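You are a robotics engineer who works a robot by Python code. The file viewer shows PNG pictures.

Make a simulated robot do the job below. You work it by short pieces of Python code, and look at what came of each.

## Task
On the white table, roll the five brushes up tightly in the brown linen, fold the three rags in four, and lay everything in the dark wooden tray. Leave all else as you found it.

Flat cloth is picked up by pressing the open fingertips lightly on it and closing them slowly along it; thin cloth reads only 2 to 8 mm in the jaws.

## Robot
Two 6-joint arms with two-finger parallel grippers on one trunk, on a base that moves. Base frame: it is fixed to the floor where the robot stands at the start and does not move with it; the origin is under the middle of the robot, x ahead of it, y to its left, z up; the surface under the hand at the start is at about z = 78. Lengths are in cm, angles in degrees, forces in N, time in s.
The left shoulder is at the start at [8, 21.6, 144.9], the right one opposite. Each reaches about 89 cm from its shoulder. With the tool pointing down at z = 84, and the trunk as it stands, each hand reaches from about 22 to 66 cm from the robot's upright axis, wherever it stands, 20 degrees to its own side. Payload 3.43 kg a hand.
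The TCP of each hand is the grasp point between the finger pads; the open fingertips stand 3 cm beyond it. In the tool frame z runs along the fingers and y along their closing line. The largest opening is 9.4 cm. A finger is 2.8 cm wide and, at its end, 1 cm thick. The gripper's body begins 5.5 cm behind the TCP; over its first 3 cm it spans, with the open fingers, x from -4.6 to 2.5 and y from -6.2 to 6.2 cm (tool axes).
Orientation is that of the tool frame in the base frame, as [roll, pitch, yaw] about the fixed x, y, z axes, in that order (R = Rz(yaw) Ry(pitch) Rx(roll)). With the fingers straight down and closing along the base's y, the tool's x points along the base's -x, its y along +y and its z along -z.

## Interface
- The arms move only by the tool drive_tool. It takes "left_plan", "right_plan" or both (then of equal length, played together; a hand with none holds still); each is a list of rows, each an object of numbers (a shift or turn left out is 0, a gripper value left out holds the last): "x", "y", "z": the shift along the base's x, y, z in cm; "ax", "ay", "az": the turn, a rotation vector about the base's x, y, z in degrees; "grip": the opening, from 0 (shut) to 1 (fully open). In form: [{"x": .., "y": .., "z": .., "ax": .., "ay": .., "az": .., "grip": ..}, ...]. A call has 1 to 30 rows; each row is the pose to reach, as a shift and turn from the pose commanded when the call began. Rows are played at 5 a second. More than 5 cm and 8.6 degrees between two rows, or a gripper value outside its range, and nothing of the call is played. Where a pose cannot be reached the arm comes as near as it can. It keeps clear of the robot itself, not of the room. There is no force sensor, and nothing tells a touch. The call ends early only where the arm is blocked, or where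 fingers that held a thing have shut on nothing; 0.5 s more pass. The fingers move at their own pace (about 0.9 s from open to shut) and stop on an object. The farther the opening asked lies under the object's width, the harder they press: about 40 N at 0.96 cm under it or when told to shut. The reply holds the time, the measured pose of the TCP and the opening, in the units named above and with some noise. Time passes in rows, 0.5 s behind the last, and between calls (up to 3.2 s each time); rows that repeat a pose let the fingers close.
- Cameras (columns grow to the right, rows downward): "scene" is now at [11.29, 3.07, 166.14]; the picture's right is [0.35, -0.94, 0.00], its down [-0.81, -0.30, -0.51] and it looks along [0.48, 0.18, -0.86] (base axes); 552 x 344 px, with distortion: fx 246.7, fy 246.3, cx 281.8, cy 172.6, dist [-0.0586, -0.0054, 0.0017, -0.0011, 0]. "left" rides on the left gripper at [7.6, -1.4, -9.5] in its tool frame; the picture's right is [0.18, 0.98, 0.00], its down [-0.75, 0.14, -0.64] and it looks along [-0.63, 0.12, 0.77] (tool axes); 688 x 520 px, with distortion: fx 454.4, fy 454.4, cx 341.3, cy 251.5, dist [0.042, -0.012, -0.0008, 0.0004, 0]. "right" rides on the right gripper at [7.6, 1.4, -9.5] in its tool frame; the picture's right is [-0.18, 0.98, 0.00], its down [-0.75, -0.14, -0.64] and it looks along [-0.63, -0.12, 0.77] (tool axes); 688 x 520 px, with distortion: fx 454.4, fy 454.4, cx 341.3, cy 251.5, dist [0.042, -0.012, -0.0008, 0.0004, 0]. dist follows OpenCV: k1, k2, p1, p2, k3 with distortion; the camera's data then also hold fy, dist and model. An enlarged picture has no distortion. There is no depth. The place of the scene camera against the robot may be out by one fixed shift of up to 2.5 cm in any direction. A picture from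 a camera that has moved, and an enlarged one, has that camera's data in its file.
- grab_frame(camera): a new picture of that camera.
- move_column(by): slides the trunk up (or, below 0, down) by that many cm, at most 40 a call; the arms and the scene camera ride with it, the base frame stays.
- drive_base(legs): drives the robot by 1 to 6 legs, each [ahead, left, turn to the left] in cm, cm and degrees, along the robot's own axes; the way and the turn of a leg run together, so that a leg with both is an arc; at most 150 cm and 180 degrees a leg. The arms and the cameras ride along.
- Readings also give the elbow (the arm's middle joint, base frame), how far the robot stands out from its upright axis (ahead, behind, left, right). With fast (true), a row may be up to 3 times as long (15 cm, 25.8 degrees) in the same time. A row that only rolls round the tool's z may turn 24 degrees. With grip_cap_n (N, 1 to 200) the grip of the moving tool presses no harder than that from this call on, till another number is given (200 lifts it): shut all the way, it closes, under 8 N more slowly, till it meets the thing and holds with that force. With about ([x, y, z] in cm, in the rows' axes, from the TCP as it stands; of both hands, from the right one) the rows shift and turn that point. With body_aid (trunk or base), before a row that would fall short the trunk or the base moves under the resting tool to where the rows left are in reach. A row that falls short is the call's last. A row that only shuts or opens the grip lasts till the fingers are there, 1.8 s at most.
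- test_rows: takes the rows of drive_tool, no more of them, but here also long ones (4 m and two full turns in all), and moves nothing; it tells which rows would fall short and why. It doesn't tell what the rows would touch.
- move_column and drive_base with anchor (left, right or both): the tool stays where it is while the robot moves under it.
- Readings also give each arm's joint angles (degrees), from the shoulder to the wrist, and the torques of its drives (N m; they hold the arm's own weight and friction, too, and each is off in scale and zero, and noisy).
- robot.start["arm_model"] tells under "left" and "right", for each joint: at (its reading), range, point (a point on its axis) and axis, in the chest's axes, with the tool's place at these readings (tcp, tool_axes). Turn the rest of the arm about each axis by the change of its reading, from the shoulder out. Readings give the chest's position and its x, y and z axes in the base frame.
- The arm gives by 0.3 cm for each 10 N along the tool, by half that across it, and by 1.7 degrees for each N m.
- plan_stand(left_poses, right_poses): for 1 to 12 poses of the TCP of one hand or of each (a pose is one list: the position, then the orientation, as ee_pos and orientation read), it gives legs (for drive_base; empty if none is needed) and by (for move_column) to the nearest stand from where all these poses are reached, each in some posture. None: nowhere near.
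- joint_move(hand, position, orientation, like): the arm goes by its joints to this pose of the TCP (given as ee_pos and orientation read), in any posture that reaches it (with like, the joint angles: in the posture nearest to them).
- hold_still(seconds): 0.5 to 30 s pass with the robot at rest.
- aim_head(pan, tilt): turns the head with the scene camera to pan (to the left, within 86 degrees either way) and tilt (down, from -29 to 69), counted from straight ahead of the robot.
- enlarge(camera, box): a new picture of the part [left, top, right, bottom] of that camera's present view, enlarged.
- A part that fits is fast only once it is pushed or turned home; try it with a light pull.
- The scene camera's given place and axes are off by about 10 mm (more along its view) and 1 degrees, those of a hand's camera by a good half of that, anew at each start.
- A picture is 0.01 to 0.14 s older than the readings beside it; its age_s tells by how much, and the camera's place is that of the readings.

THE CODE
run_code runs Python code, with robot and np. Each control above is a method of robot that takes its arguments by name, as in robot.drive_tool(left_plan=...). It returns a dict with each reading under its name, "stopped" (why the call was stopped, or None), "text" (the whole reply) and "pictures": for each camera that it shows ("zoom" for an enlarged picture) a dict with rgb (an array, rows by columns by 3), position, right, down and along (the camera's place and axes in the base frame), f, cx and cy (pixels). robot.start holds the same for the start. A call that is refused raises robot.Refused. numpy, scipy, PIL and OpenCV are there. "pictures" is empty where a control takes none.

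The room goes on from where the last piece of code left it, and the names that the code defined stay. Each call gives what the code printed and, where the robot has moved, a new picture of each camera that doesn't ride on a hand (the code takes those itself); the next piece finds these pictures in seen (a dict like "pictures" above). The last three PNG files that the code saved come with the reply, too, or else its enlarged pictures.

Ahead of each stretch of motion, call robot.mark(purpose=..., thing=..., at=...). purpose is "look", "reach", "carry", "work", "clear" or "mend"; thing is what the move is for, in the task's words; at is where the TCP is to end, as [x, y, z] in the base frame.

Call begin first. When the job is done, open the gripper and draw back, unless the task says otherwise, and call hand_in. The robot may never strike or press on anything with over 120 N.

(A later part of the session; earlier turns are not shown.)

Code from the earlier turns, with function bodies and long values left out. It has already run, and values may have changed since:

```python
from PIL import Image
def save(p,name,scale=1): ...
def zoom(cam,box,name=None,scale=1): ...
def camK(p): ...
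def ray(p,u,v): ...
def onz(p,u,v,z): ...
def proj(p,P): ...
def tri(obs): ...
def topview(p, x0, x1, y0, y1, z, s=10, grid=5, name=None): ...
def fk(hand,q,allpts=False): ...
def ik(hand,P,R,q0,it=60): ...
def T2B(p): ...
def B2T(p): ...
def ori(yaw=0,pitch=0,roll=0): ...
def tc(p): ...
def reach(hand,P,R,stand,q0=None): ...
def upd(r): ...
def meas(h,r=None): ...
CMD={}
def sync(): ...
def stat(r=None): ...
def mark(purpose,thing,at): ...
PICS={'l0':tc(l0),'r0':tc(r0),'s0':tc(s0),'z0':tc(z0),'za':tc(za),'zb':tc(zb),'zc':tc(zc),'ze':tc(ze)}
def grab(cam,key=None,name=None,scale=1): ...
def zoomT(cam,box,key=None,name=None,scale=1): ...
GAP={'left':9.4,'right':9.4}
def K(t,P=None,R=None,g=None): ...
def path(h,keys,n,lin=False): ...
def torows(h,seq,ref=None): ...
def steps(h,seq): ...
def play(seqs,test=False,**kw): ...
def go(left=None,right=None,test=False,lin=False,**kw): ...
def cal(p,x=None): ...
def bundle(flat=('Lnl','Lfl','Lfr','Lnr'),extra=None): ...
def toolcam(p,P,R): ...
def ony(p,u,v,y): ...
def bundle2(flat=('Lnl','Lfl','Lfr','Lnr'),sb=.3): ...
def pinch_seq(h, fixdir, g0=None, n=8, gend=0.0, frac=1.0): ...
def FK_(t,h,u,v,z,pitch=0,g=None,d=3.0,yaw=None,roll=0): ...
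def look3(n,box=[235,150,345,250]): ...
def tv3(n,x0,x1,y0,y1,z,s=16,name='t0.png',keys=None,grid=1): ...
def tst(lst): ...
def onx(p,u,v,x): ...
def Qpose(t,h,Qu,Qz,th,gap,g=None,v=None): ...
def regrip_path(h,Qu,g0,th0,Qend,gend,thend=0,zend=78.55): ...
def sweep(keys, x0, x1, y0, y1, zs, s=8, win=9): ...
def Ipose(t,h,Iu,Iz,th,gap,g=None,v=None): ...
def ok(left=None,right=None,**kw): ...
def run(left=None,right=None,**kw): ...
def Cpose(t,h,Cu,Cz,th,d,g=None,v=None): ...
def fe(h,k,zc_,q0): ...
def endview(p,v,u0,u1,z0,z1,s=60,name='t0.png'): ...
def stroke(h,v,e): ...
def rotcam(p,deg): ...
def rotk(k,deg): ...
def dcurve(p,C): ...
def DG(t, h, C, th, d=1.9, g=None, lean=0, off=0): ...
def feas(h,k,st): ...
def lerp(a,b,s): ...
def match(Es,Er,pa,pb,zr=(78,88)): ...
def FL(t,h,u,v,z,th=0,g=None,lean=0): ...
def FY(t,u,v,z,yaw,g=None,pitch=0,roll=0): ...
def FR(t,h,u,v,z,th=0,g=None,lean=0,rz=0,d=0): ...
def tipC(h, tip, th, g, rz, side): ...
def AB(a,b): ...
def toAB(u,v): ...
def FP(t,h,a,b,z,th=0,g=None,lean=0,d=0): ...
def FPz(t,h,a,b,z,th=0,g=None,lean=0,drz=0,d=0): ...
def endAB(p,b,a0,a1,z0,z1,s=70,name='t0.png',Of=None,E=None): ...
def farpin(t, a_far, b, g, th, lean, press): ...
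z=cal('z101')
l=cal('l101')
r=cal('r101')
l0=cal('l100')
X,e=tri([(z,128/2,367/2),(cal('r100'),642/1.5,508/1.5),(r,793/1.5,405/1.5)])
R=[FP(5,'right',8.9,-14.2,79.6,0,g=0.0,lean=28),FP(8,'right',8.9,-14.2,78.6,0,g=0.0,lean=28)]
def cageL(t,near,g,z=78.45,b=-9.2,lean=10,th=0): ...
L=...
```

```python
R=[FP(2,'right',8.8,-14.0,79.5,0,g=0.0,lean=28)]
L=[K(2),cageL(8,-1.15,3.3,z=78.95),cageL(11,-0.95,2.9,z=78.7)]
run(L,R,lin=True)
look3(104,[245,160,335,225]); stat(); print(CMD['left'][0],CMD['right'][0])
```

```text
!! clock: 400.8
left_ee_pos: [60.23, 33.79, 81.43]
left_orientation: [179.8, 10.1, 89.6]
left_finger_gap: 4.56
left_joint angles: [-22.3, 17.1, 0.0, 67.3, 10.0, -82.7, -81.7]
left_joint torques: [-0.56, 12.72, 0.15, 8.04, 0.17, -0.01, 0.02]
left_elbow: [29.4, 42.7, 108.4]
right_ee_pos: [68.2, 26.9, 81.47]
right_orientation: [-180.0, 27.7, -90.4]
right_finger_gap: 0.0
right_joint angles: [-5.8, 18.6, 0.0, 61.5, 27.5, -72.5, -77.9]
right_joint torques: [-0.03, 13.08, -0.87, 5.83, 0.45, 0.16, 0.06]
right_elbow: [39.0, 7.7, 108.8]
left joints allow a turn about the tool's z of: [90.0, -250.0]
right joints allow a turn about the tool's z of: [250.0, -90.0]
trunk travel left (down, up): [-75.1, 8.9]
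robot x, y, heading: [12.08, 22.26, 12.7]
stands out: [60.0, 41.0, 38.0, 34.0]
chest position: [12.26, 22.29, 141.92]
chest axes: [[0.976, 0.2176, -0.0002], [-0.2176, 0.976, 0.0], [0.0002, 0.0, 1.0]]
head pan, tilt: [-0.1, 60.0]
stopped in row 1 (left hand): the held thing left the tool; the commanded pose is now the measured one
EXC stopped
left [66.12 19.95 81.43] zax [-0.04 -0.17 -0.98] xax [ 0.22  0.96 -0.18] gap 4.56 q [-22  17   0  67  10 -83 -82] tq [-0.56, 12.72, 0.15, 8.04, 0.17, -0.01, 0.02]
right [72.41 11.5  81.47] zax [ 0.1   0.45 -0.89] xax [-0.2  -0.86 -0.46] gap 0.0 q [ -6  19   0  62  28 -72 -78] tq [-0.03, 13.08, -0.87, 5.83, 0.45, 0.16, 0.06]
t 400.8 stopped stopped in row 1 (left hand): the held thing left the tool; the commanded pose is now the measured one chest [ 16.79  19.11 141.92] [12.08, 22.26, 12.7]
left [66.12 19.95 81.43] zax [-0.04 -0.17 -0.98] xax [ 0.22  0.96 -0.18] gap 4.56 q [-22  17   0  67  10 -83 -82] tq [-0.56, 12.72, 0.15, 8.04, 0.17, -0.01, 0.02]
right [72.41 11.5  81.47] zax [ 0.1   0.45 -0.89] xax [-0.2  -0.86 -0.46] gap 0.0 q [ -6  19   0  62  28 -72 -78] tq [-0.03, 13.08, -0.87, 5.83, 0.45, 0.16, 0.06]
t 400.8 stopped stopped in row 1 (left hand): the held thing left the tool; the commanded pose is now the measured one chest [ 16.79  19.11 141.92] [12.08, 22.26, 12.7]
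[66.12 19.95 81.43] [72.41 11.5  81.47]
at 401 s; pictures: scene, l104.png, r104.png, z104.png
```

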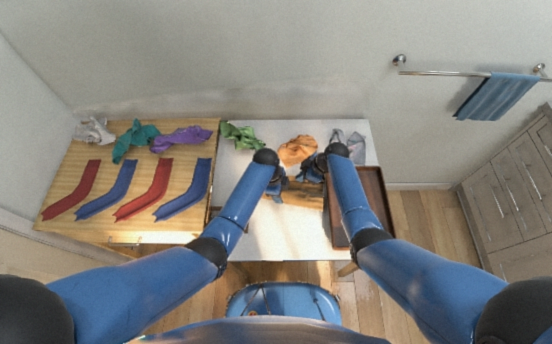

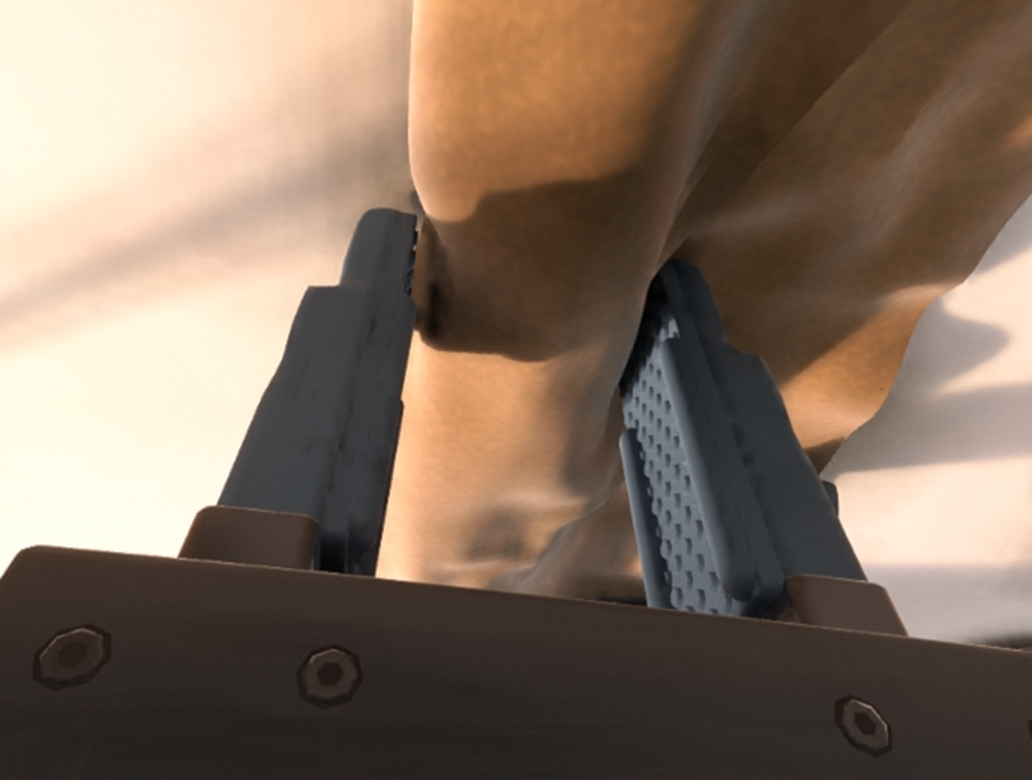

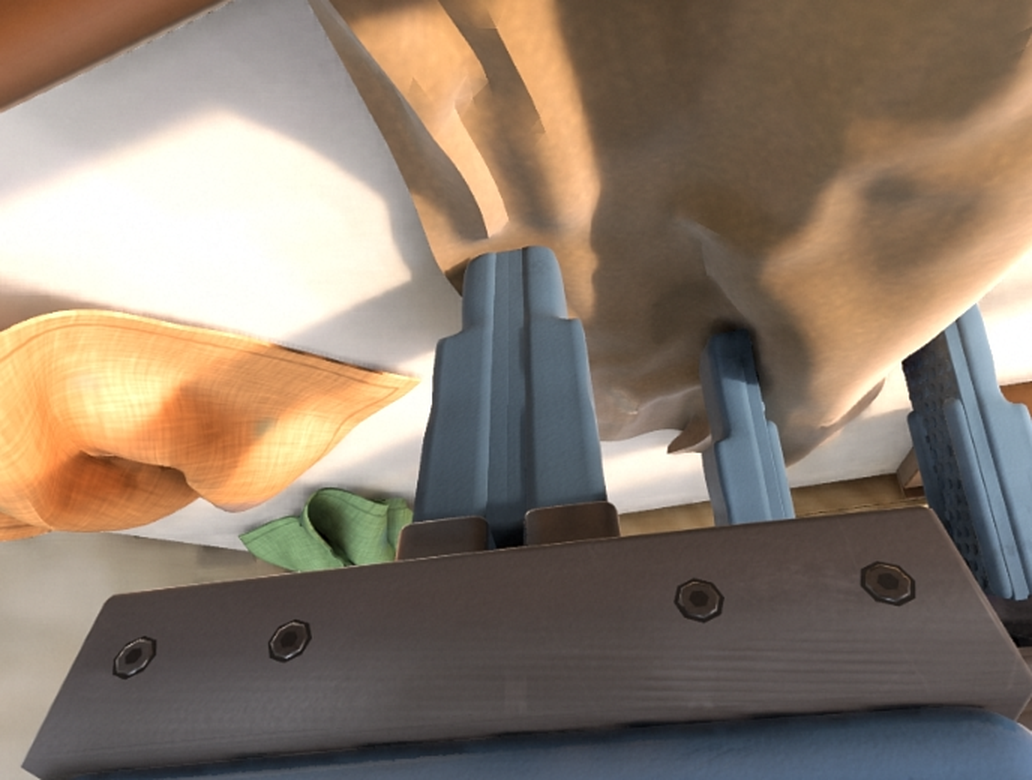

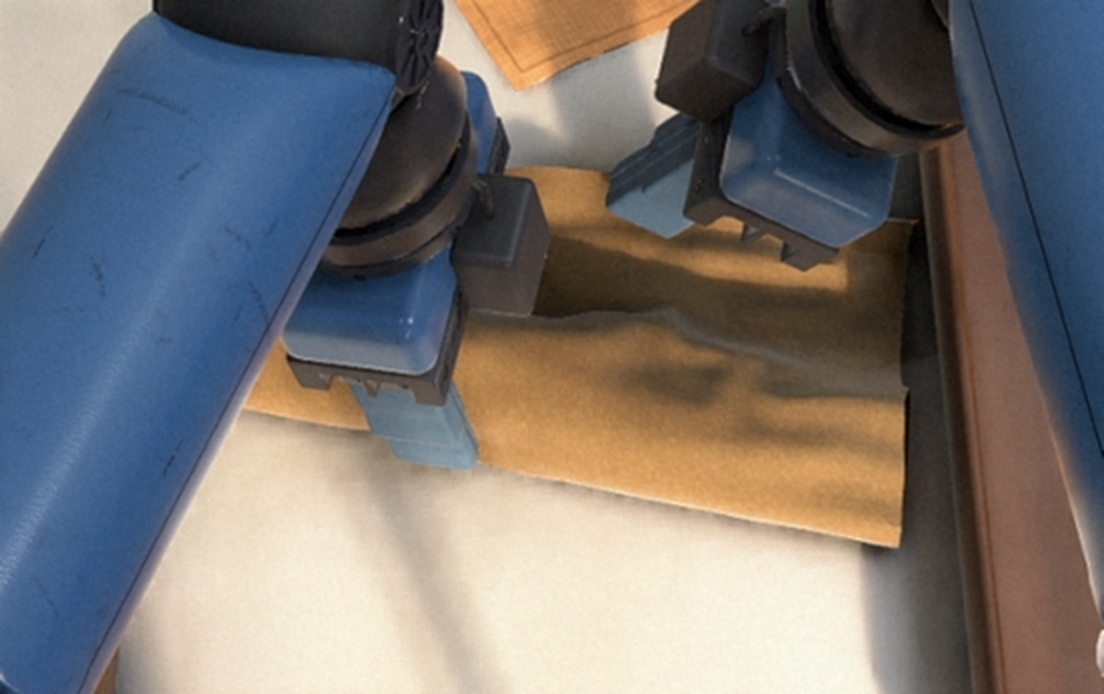

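```python
sync(); GAP['left']=4.56; GAP['right']=0.0
R=[FP(2,'right',8.2,-13.6,79.6,0,g=0.0,lean=28)]
L=[cageL(6,-0.6,3.0,z=78.5)]
run(L,R,lin=True)
look3(105,[245,160,335,225]); stat(); print(CMD['left'][0],CMD['right'][0])
```

```text
left [66.11 19.91 81.48] zax [-0.03 -0.17 -0.99] xax [ 0.22  0.96 -0.17] gap 3.0 q [-22  17   0  67  10 -83 -82] tq [-0.27, 13.05, 0.5, 7.79, 0.19, 0.15, 0.04]
right [71.87 12.15 82.28] zax [ 0.11  0.45 -0.89] xax [-0.2  -0.86 -0.46] gap 0.0 q [ -7  17   0  65  27 -74 -76] tq [0.42, 12.95, -0.89, 6.25, 0.48, 0.06, 0.05]
t 403.3 stopped None chest [ 16.78  19.1  141.93] [12.09, 22.26, 12.7]
[66.17 19.94 81.45] [71.9  12.16 82.25]
at 403 s; pictures: scene, l105.png, r105.png, z105.png
```

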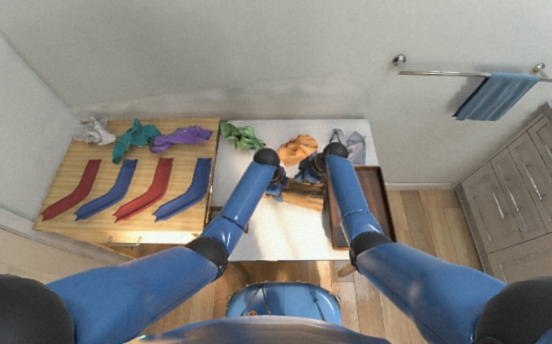

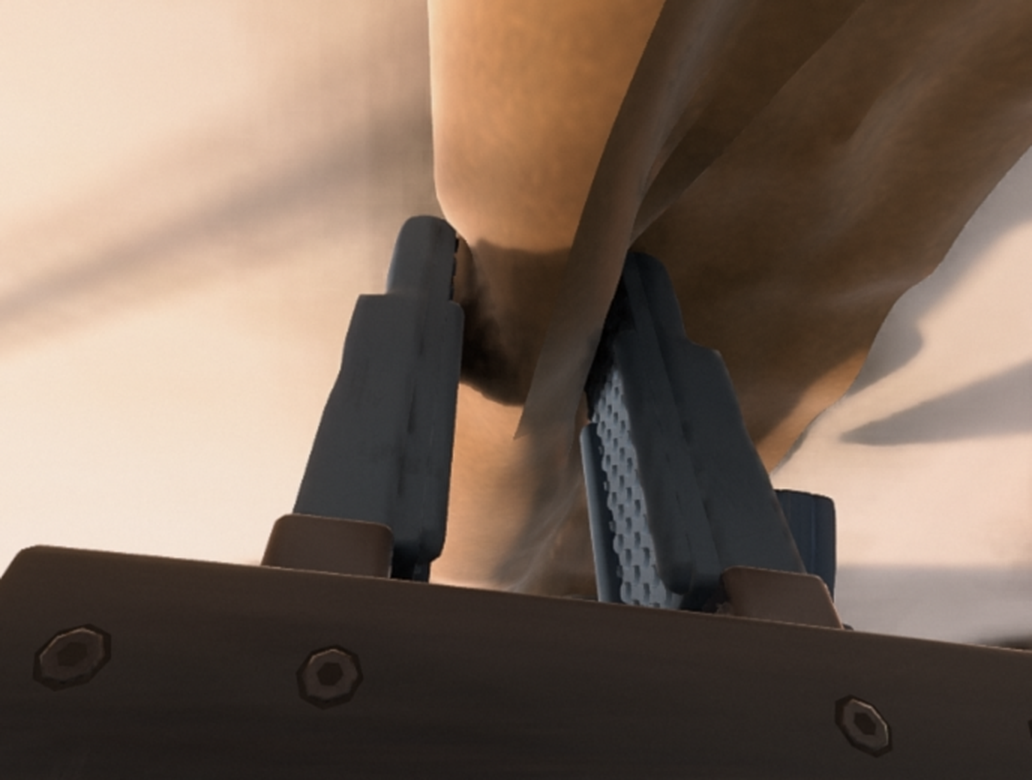

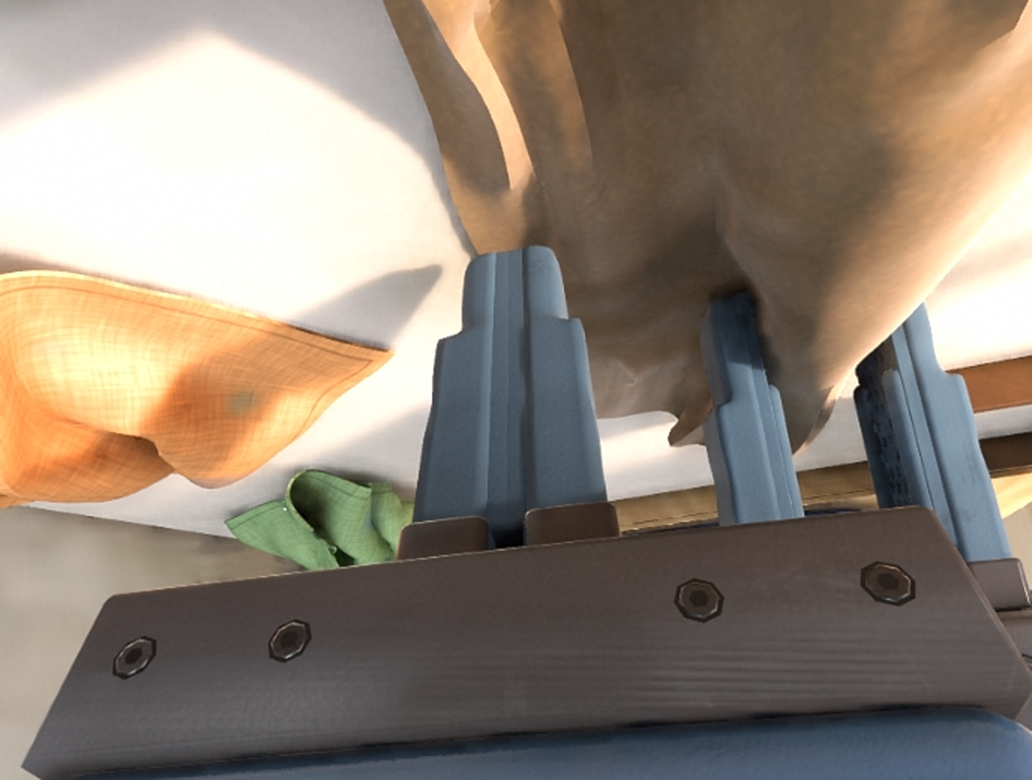

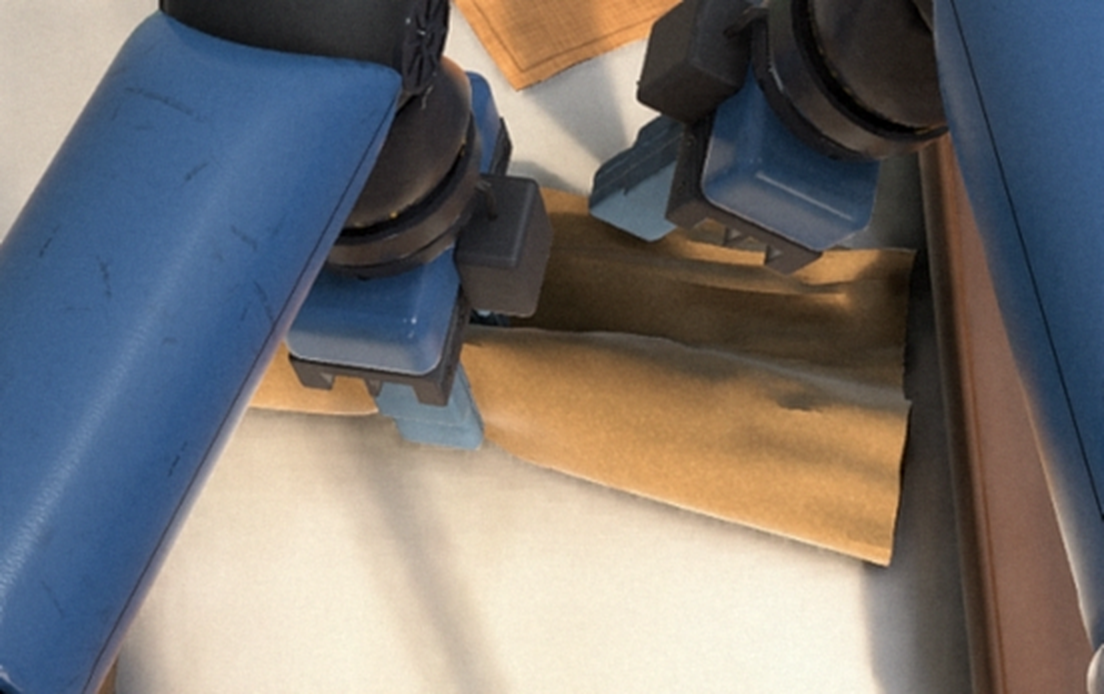

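```python
mark('work','brown linen',[*AB(10.2,-12.3),81.3])
R=[FP(3,'right',7.0,-11.8,79.3,0,g=0.0,lean=28),FP(5,'right',7.0,-11.8,78.58,0,g=0.0,lean=28),FP(6,'right',7.05,-11.8,78.58,0,g=0.0,lean=28),FP(15,'right',10.0,-11.8,78.58,0,g=0.0,lean=28)]
run(None,R,lin=True)
look3(106,[245,160,335,225]); stat(); print(CMD['left'][0],CMD['right'][0])
```

```text
left [66.13 19.88 81.51] zax [-0.03 -0.17 -0.99] xax [ 0.22  0.96 -0.17] gap 3.05 q [-22  17   0  67  10 -83 -82] tq [-0.24, 11.16, 0.36, 7.15, 0.13, -0.65, 0.04]
right [73.93 13.61 81.4 ] zax [ 0.1   0.46 -0.88] xax [-0.2  -0.86 -0.47] gap 0.0 q [ -8  22   0  55  28 -70 -77] tq [1.63, 13.96, -0.9, 5.29, -0.16, 0.63, -0.02]
t 406.7 stopped None chest [ 16.72  19.11 141.93] [12.09, 22.26, 12.7]
[66.17 19.94 81.45] [74.05 13.52 81.23]
at 407 s; pictures: scene, l106.png, r106.png, z106.png
```

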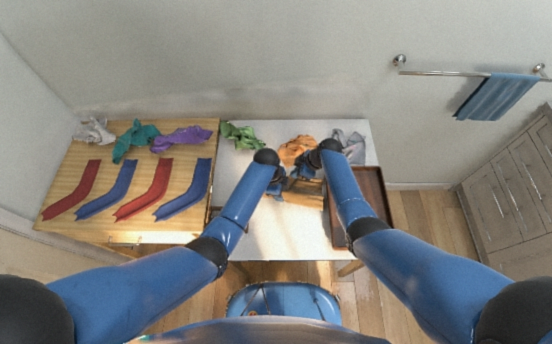

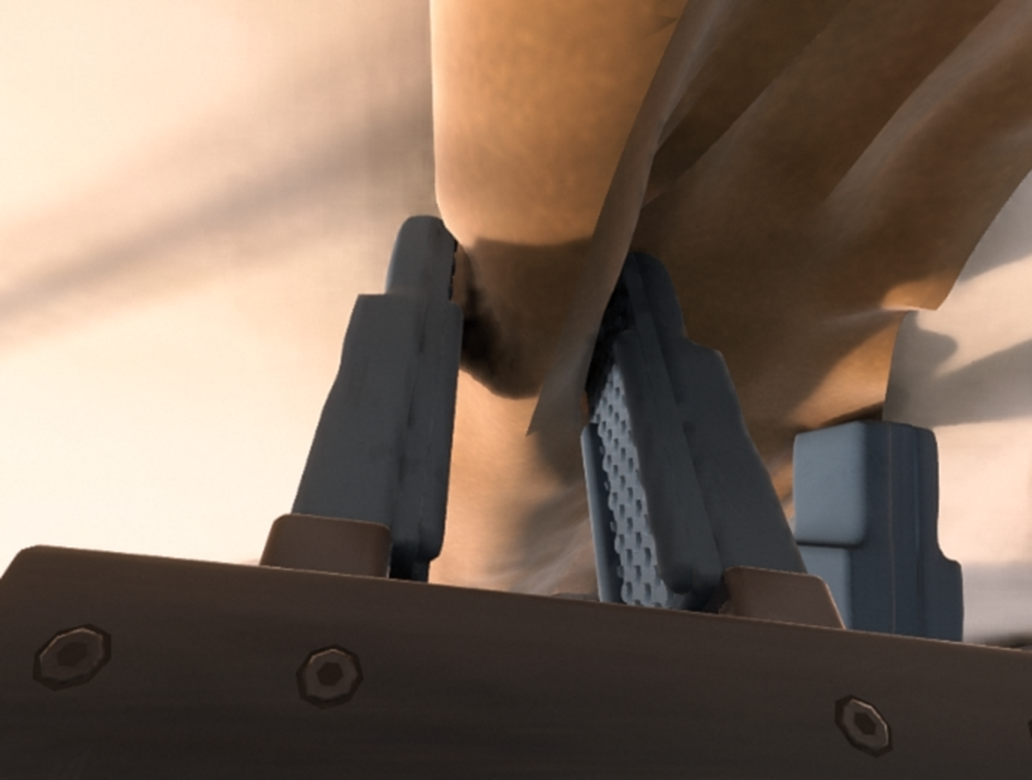

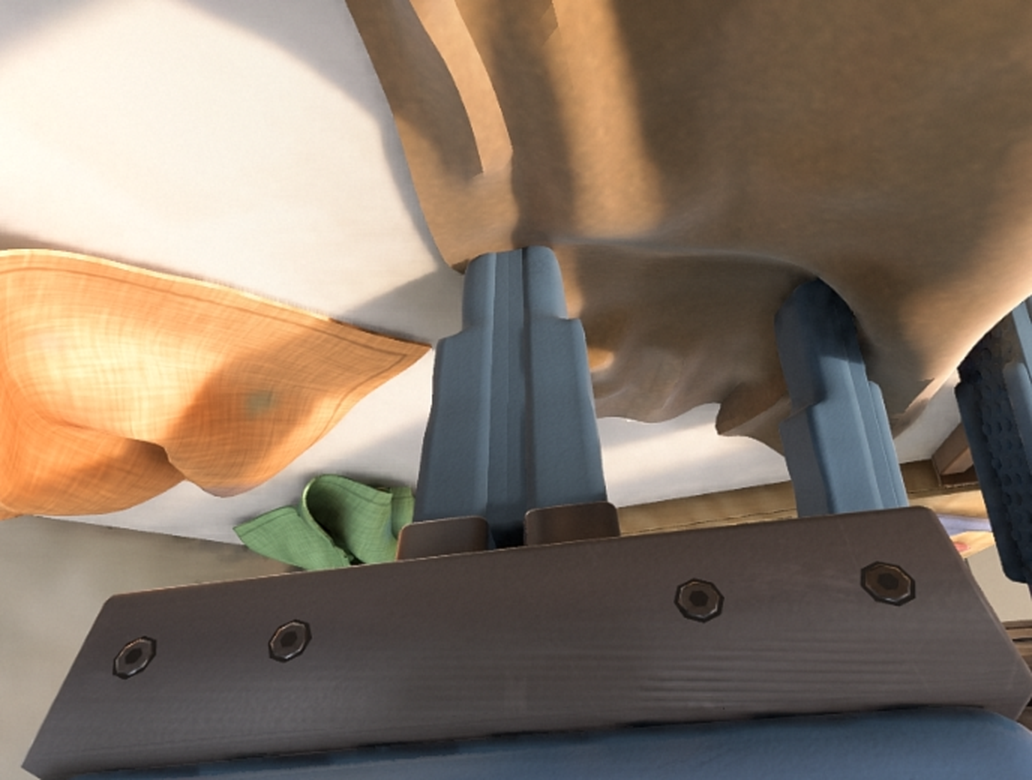

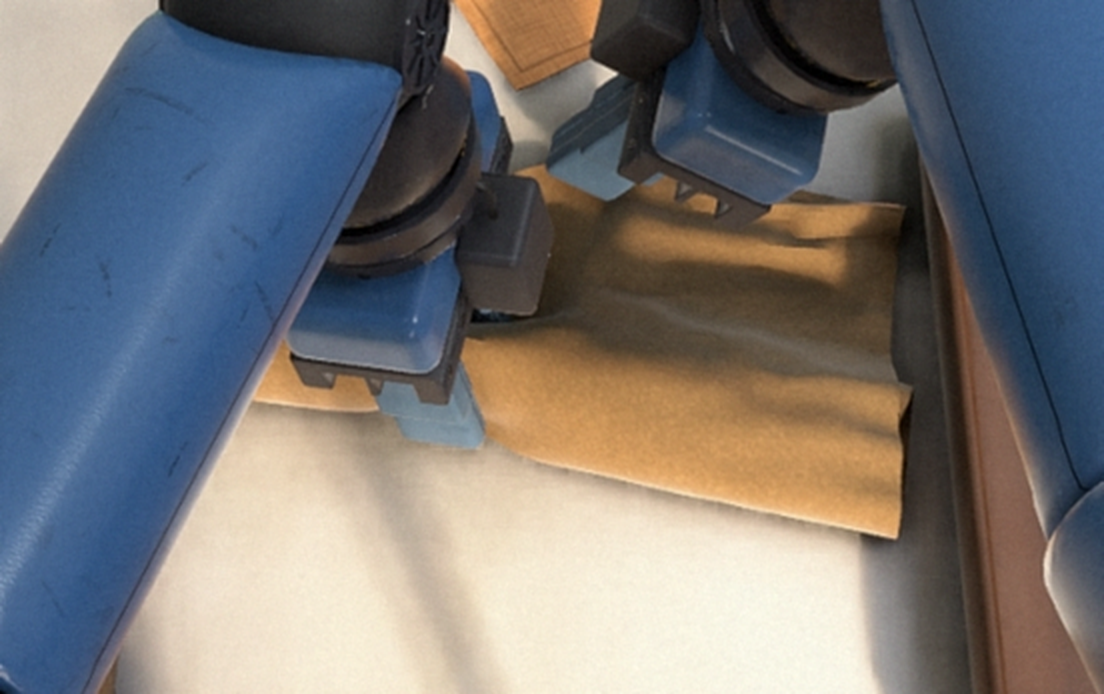

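```python
mark('work','brown linen',[*AB(0.9,-9.2),81.3])
R=[FP(2,'right',9.9,-12.0,80.2,0,g=0.0,lean=28),FP(7,'right',7.5,-17.0,85.5,0,g=3.0,lean=22)]
L=[K(4),FP(8,'left',0.9,-9.2,78.25,0,g=3.0,lean=1),FP(12,'left',0.9,-9.2,78.255,0,g=1.6,lean=1),FP(13,'left',0.9,-9.2,78.26,0,g=0.0,lean=1),FP(15,'left',0.9,-9.2,78.265,0,g=0.0,lean=1)]
run(L,R,lin=True,grip_cap_n=200)
look3(107,[245,160,335,225]); stat(); print(CMD['left'][0],CMD['right'][0])
```

```text
left [66.13 19.44 81.55] zax [-0.   -0.02 -1.  ] xax [ 0.22  0.98 -0.02] gap 1.92 q [-27  19   0  66   1 -84 -76] tq [-0.16, 10.98, 0.1, 5.24, 0.14, 0.35, -0.01]
right [70.44  9.29 88.31] zax [ 0.09  0.37 -0.93] xax [-0.2  -0.9  -0.38] gap 3.0 q [ -5  14   0  82  21 -89 -71] tq [0.41, 12.03, -0.87, 6.07, 0.45, 0.17, 0.02]
t 411.1 stopped None chest [ 16.72  19.11 141.94] [12.08, 22.26, 12.7]
[66.07 19.48 81.26] [70.53  9.27 88.28]
at 412 s; pictures: scene, l107.png, r107.png, z107.png
```

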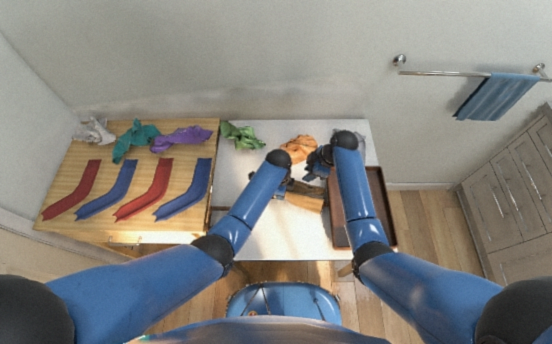

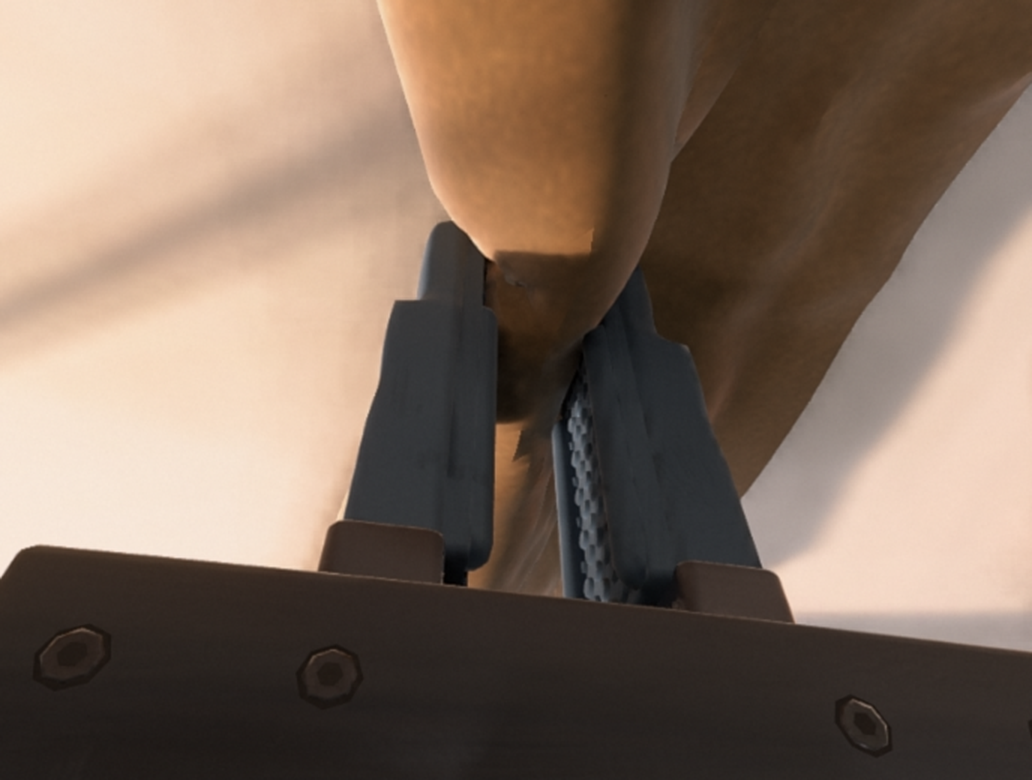

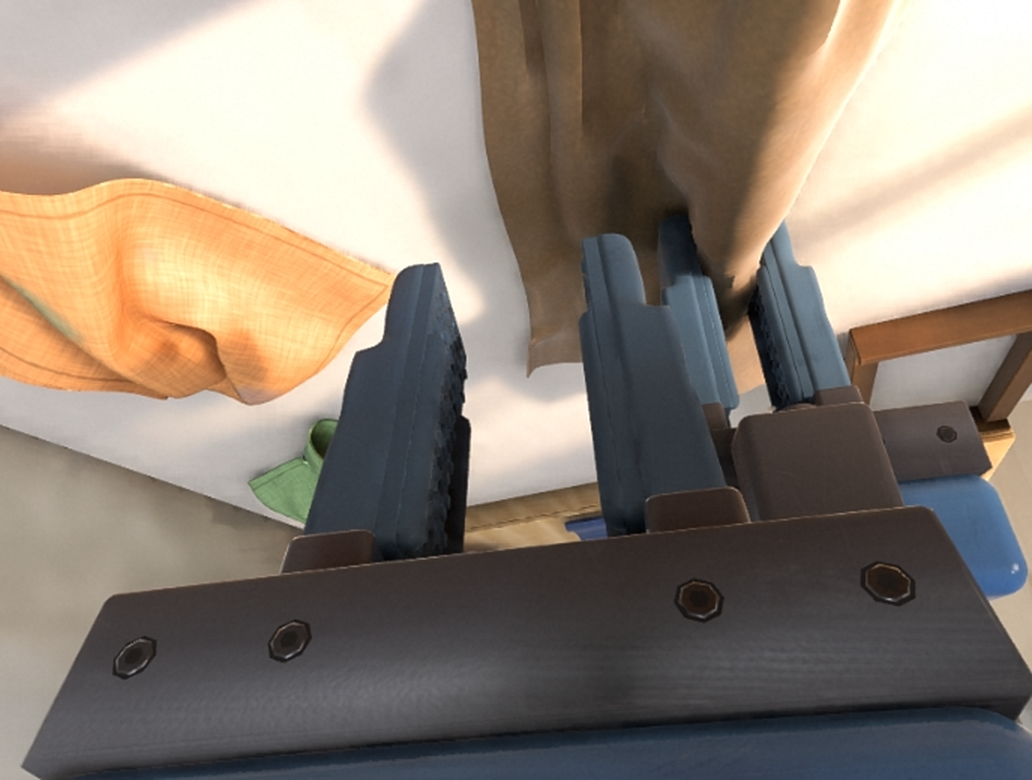

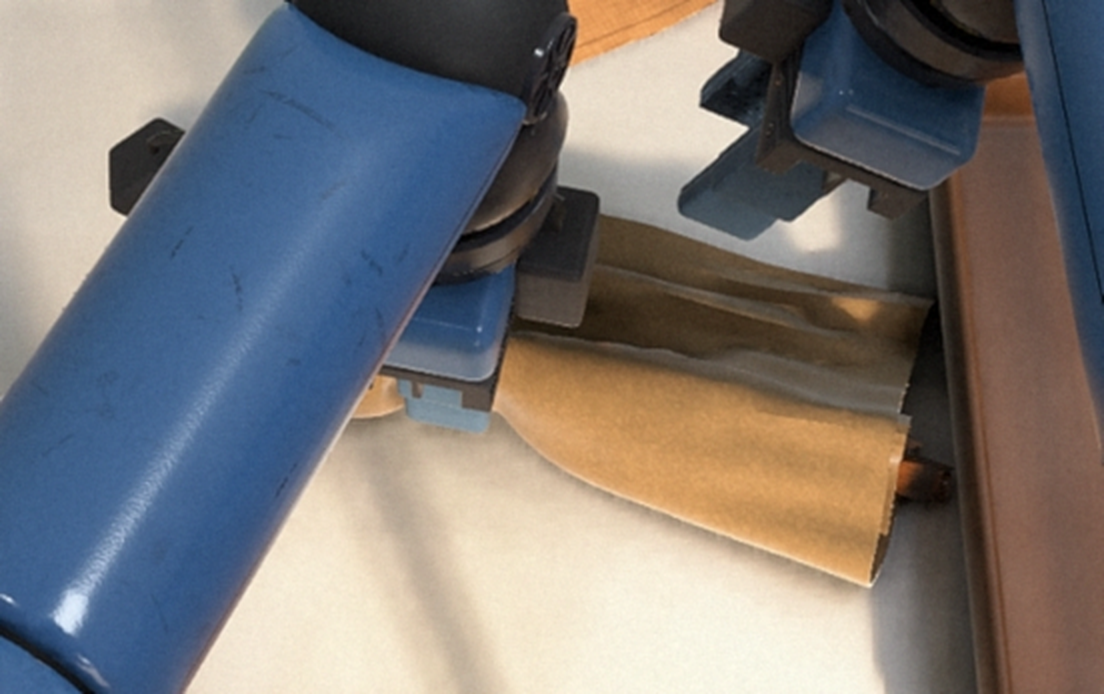

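```python
zoomT('scene',[308,195,334,222],'zs107','t0.png',2)
z=cal('z107')
for e in [(950,482),(900,478)]:
    X=onz(z,e[0]/2,e[1]/2,78.8); print('bristle',X,toAB(*X[:2]))
for e in [(500,412),(560,470),(650,510),(760,548),(870,585)]:
    X=onz(z,e[0]/2,e[1]/2,78.9); print('near',toAB(*X[:2]))
for e in [(602,216),(700,240),(820,275),(933,300)]:
    X=onz(z,e[0]/2,e[1]/2,78.3); print('edge',toAB(*X[:2]))
l=cal('l107')
for e in [(1032,55),(940,190),(850,330),(750,490)]:
    X=onz(l,e[0]/1.5,e[1]/1.5,78.3); print('edgeL',toAB(*X[:2]))
zoomT('right',[330,0,640,260],'zr107','t1.png',1.5)
```

```text
bristle [61.88  2.7  78.8 ] [  0.5  -26.43]
bristle [62.02  4.39 78.8 ] [  0.27 -24.76]
near [ -0.37 -10.98]
near [ -2.   -13.43]
near [ -2.75 -16.69]
near [ -3.27 -20.53]
near [ -3.75 -24.32]
edge [  8.15 -12.88]
edge [  7.96 -16.5 ]
edge [  7.52 -20.92]
edge [  7.42 -24.98]
edgeL [ 7.94 -3.38]
edgeL [ 7.92 -5.73]
edgeL [ 8. -9.]
edgeL [  8.17 -14.49]
at 412 s; pictures: t0.png, t1.png
```

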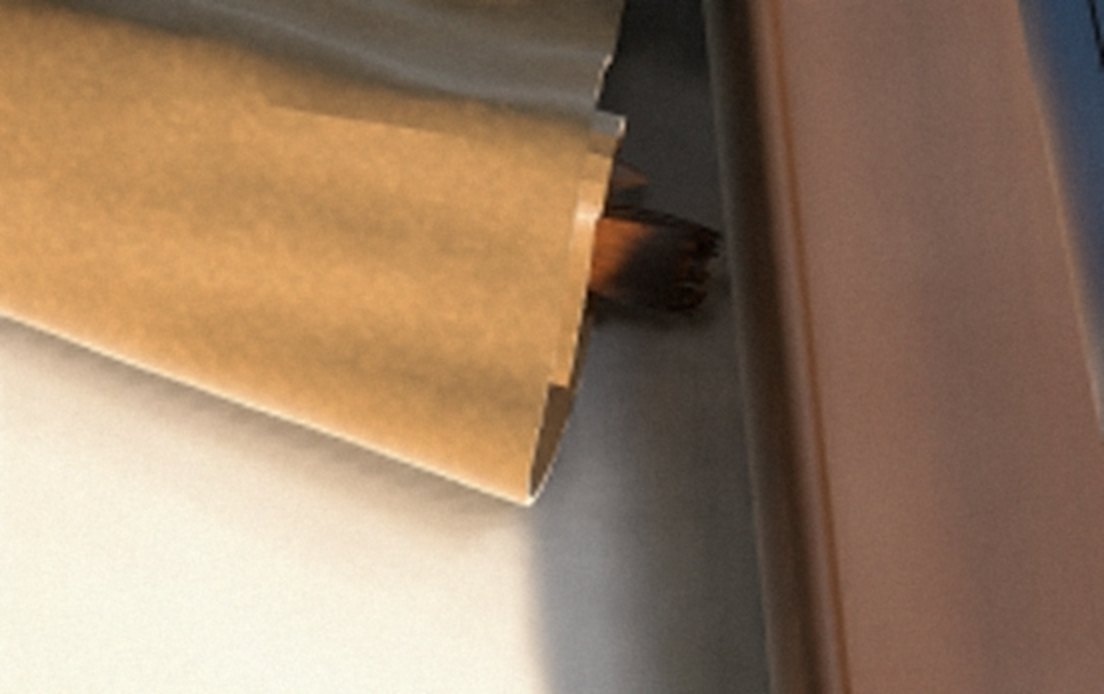

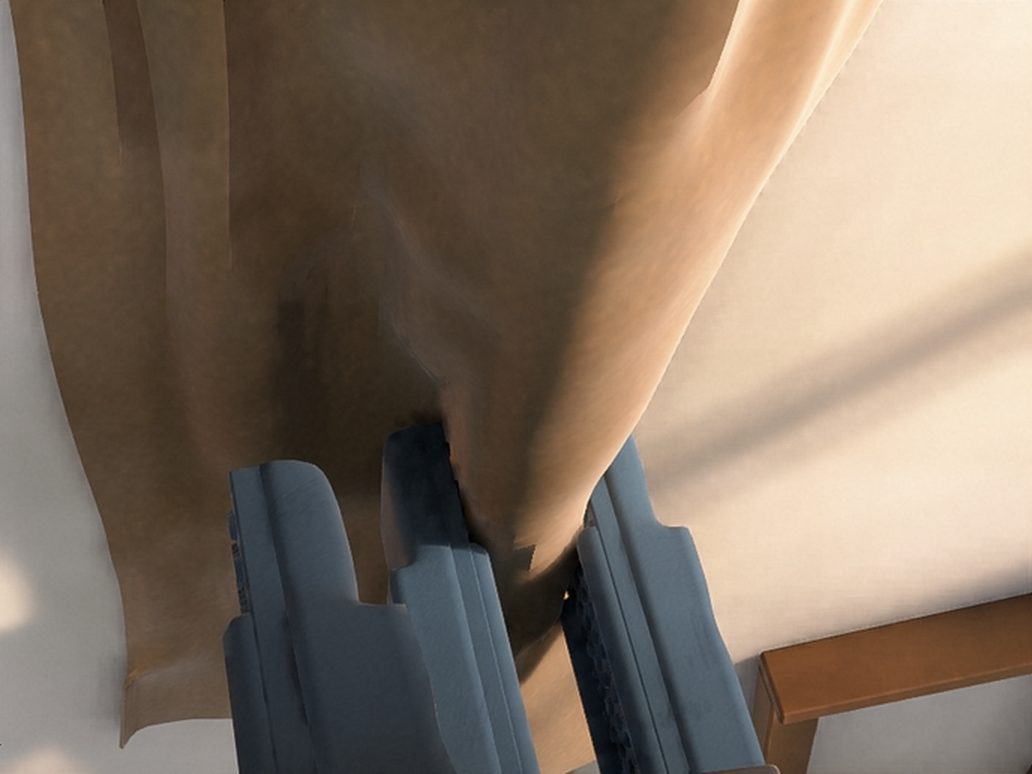

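```python
mark('mend','brushes',[*AB(0.9,-4.7),81.6])
L=[FP(3,'left',0.93,-9.2,78.5,0,g=0.0,lean=1),FP(4,'left',0.93,-9.15,78.52,0,g=0.0,lean=1),FP(14,'left',0.93,-4.7,78.55,0,g=0.0,lean=1)]
run(L,None,lin=True,grip_cap_n=6)
look3(108,[240,160,330,225]); stat(); print(CMD['left'][0],CMD['right'][0])
```

```text
left [67.06 23.85 81.57] zax [-0.   -0.02 -1.  ] xax [ 0.22  0.98 -0.02] gap 2.05 q [-21  17   0  68   1 -85 -82] tq [0.14, 12.11, 0.35, 8.38, -0.18, -0.02, -0.03]
right [70.48  9.29 88.28] zax [ 0.09  0.37 -0.93] xax [-0.2  -0.9  -0.38] gap 3.0 q [ -5  14   0  82  21 -89 -71] tq [0.4, 12.03, -0.77, 6.35, 0.42, 0.11, 0.02]
t 414.7 stopped None chest [ 16.79  19.11 141.93] [12.09, 22.26, 12.7]
[67.09 23.86 81.55] [70.53  9.27 88.28]
at 417 s; pictures: scene, l108.png, r108.png, z108.png
```

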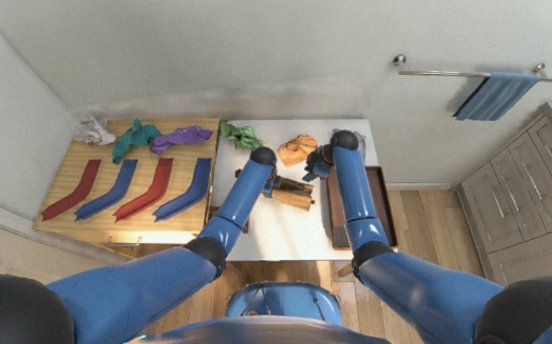

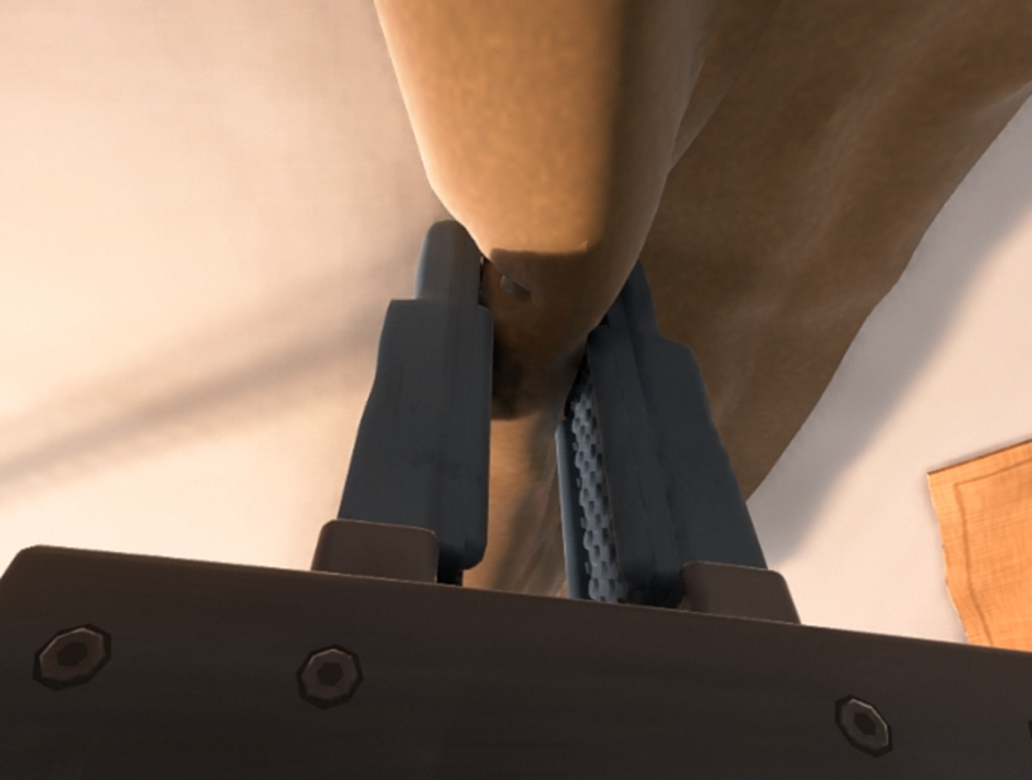

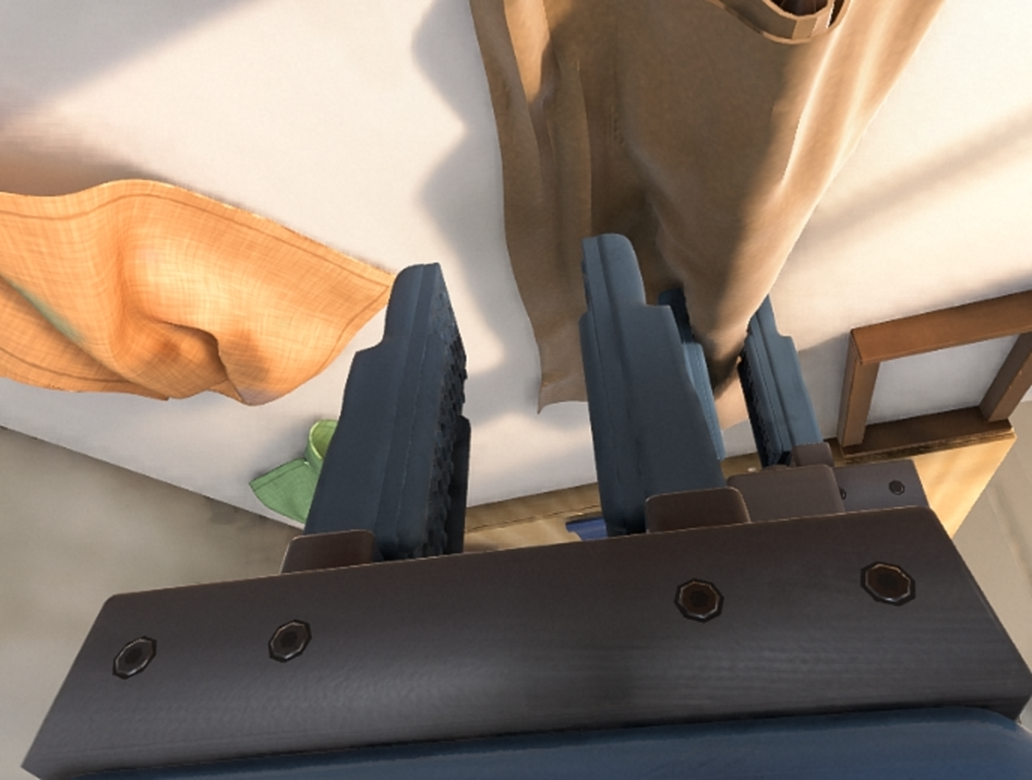

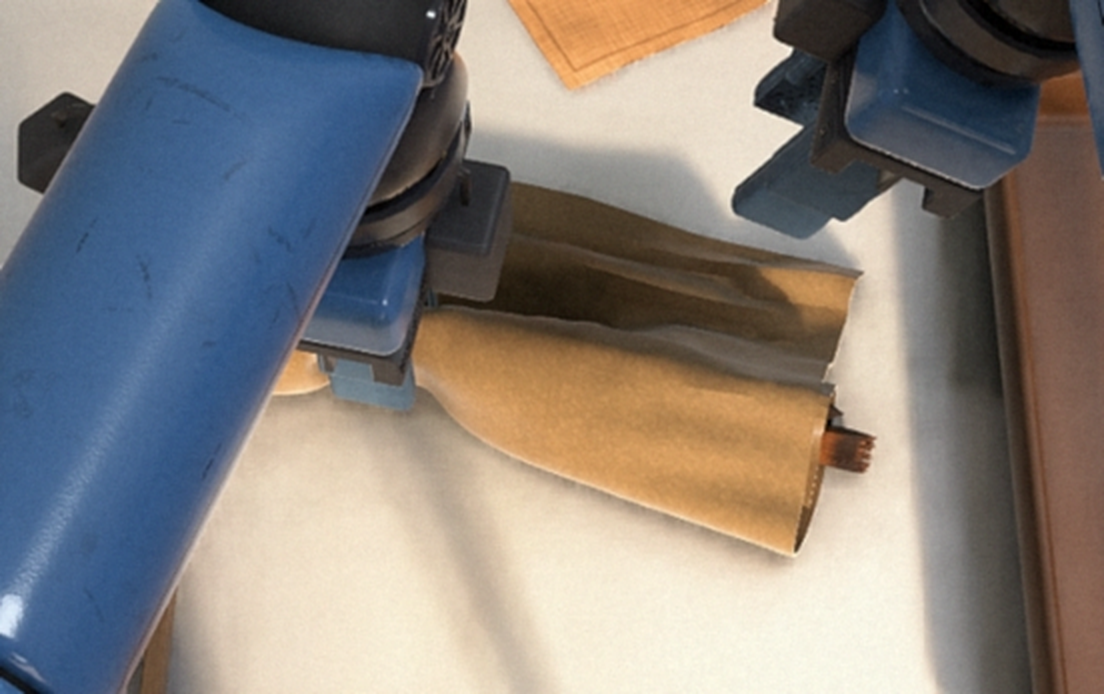

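```python
mark('mend','brushes',[*AB(0.8,-23.7),81.4])
R=[FP(8,'right',1.5,-22.5,83.0,0,g=3.0,lean=14)]
run(None,R)
look3(109,[240,160,330,225]); stat()
```

```text
left [67.05 23.85 81.57] zax [-0.   -0.02 -1.  ] xax [ 0.22  0.98 -0.02] gap 2.05 q [-21  17   0  68   1 -85 -82] tq [-0.24, 12.29, 0.45, 7.86, -0.03, -0.12, -0.02]
right [63.48  5.61 85.89] zax [ 0.05  0.24 -0.97] xax [-0.21 -0.95 -0.24] gap 3.0 q [ -5   3   0  93  13 -92 -71] tq [0.05, 9.0, -0.84, 6.23, 0.27, 0.04, 0.05]
t 420.1 stopped None chest [ 16.77  19.1  141.93] [12.09, 22.26, 12.7]
at 423 s; pictures: scene, l109.png, r109.png, z109.png
```

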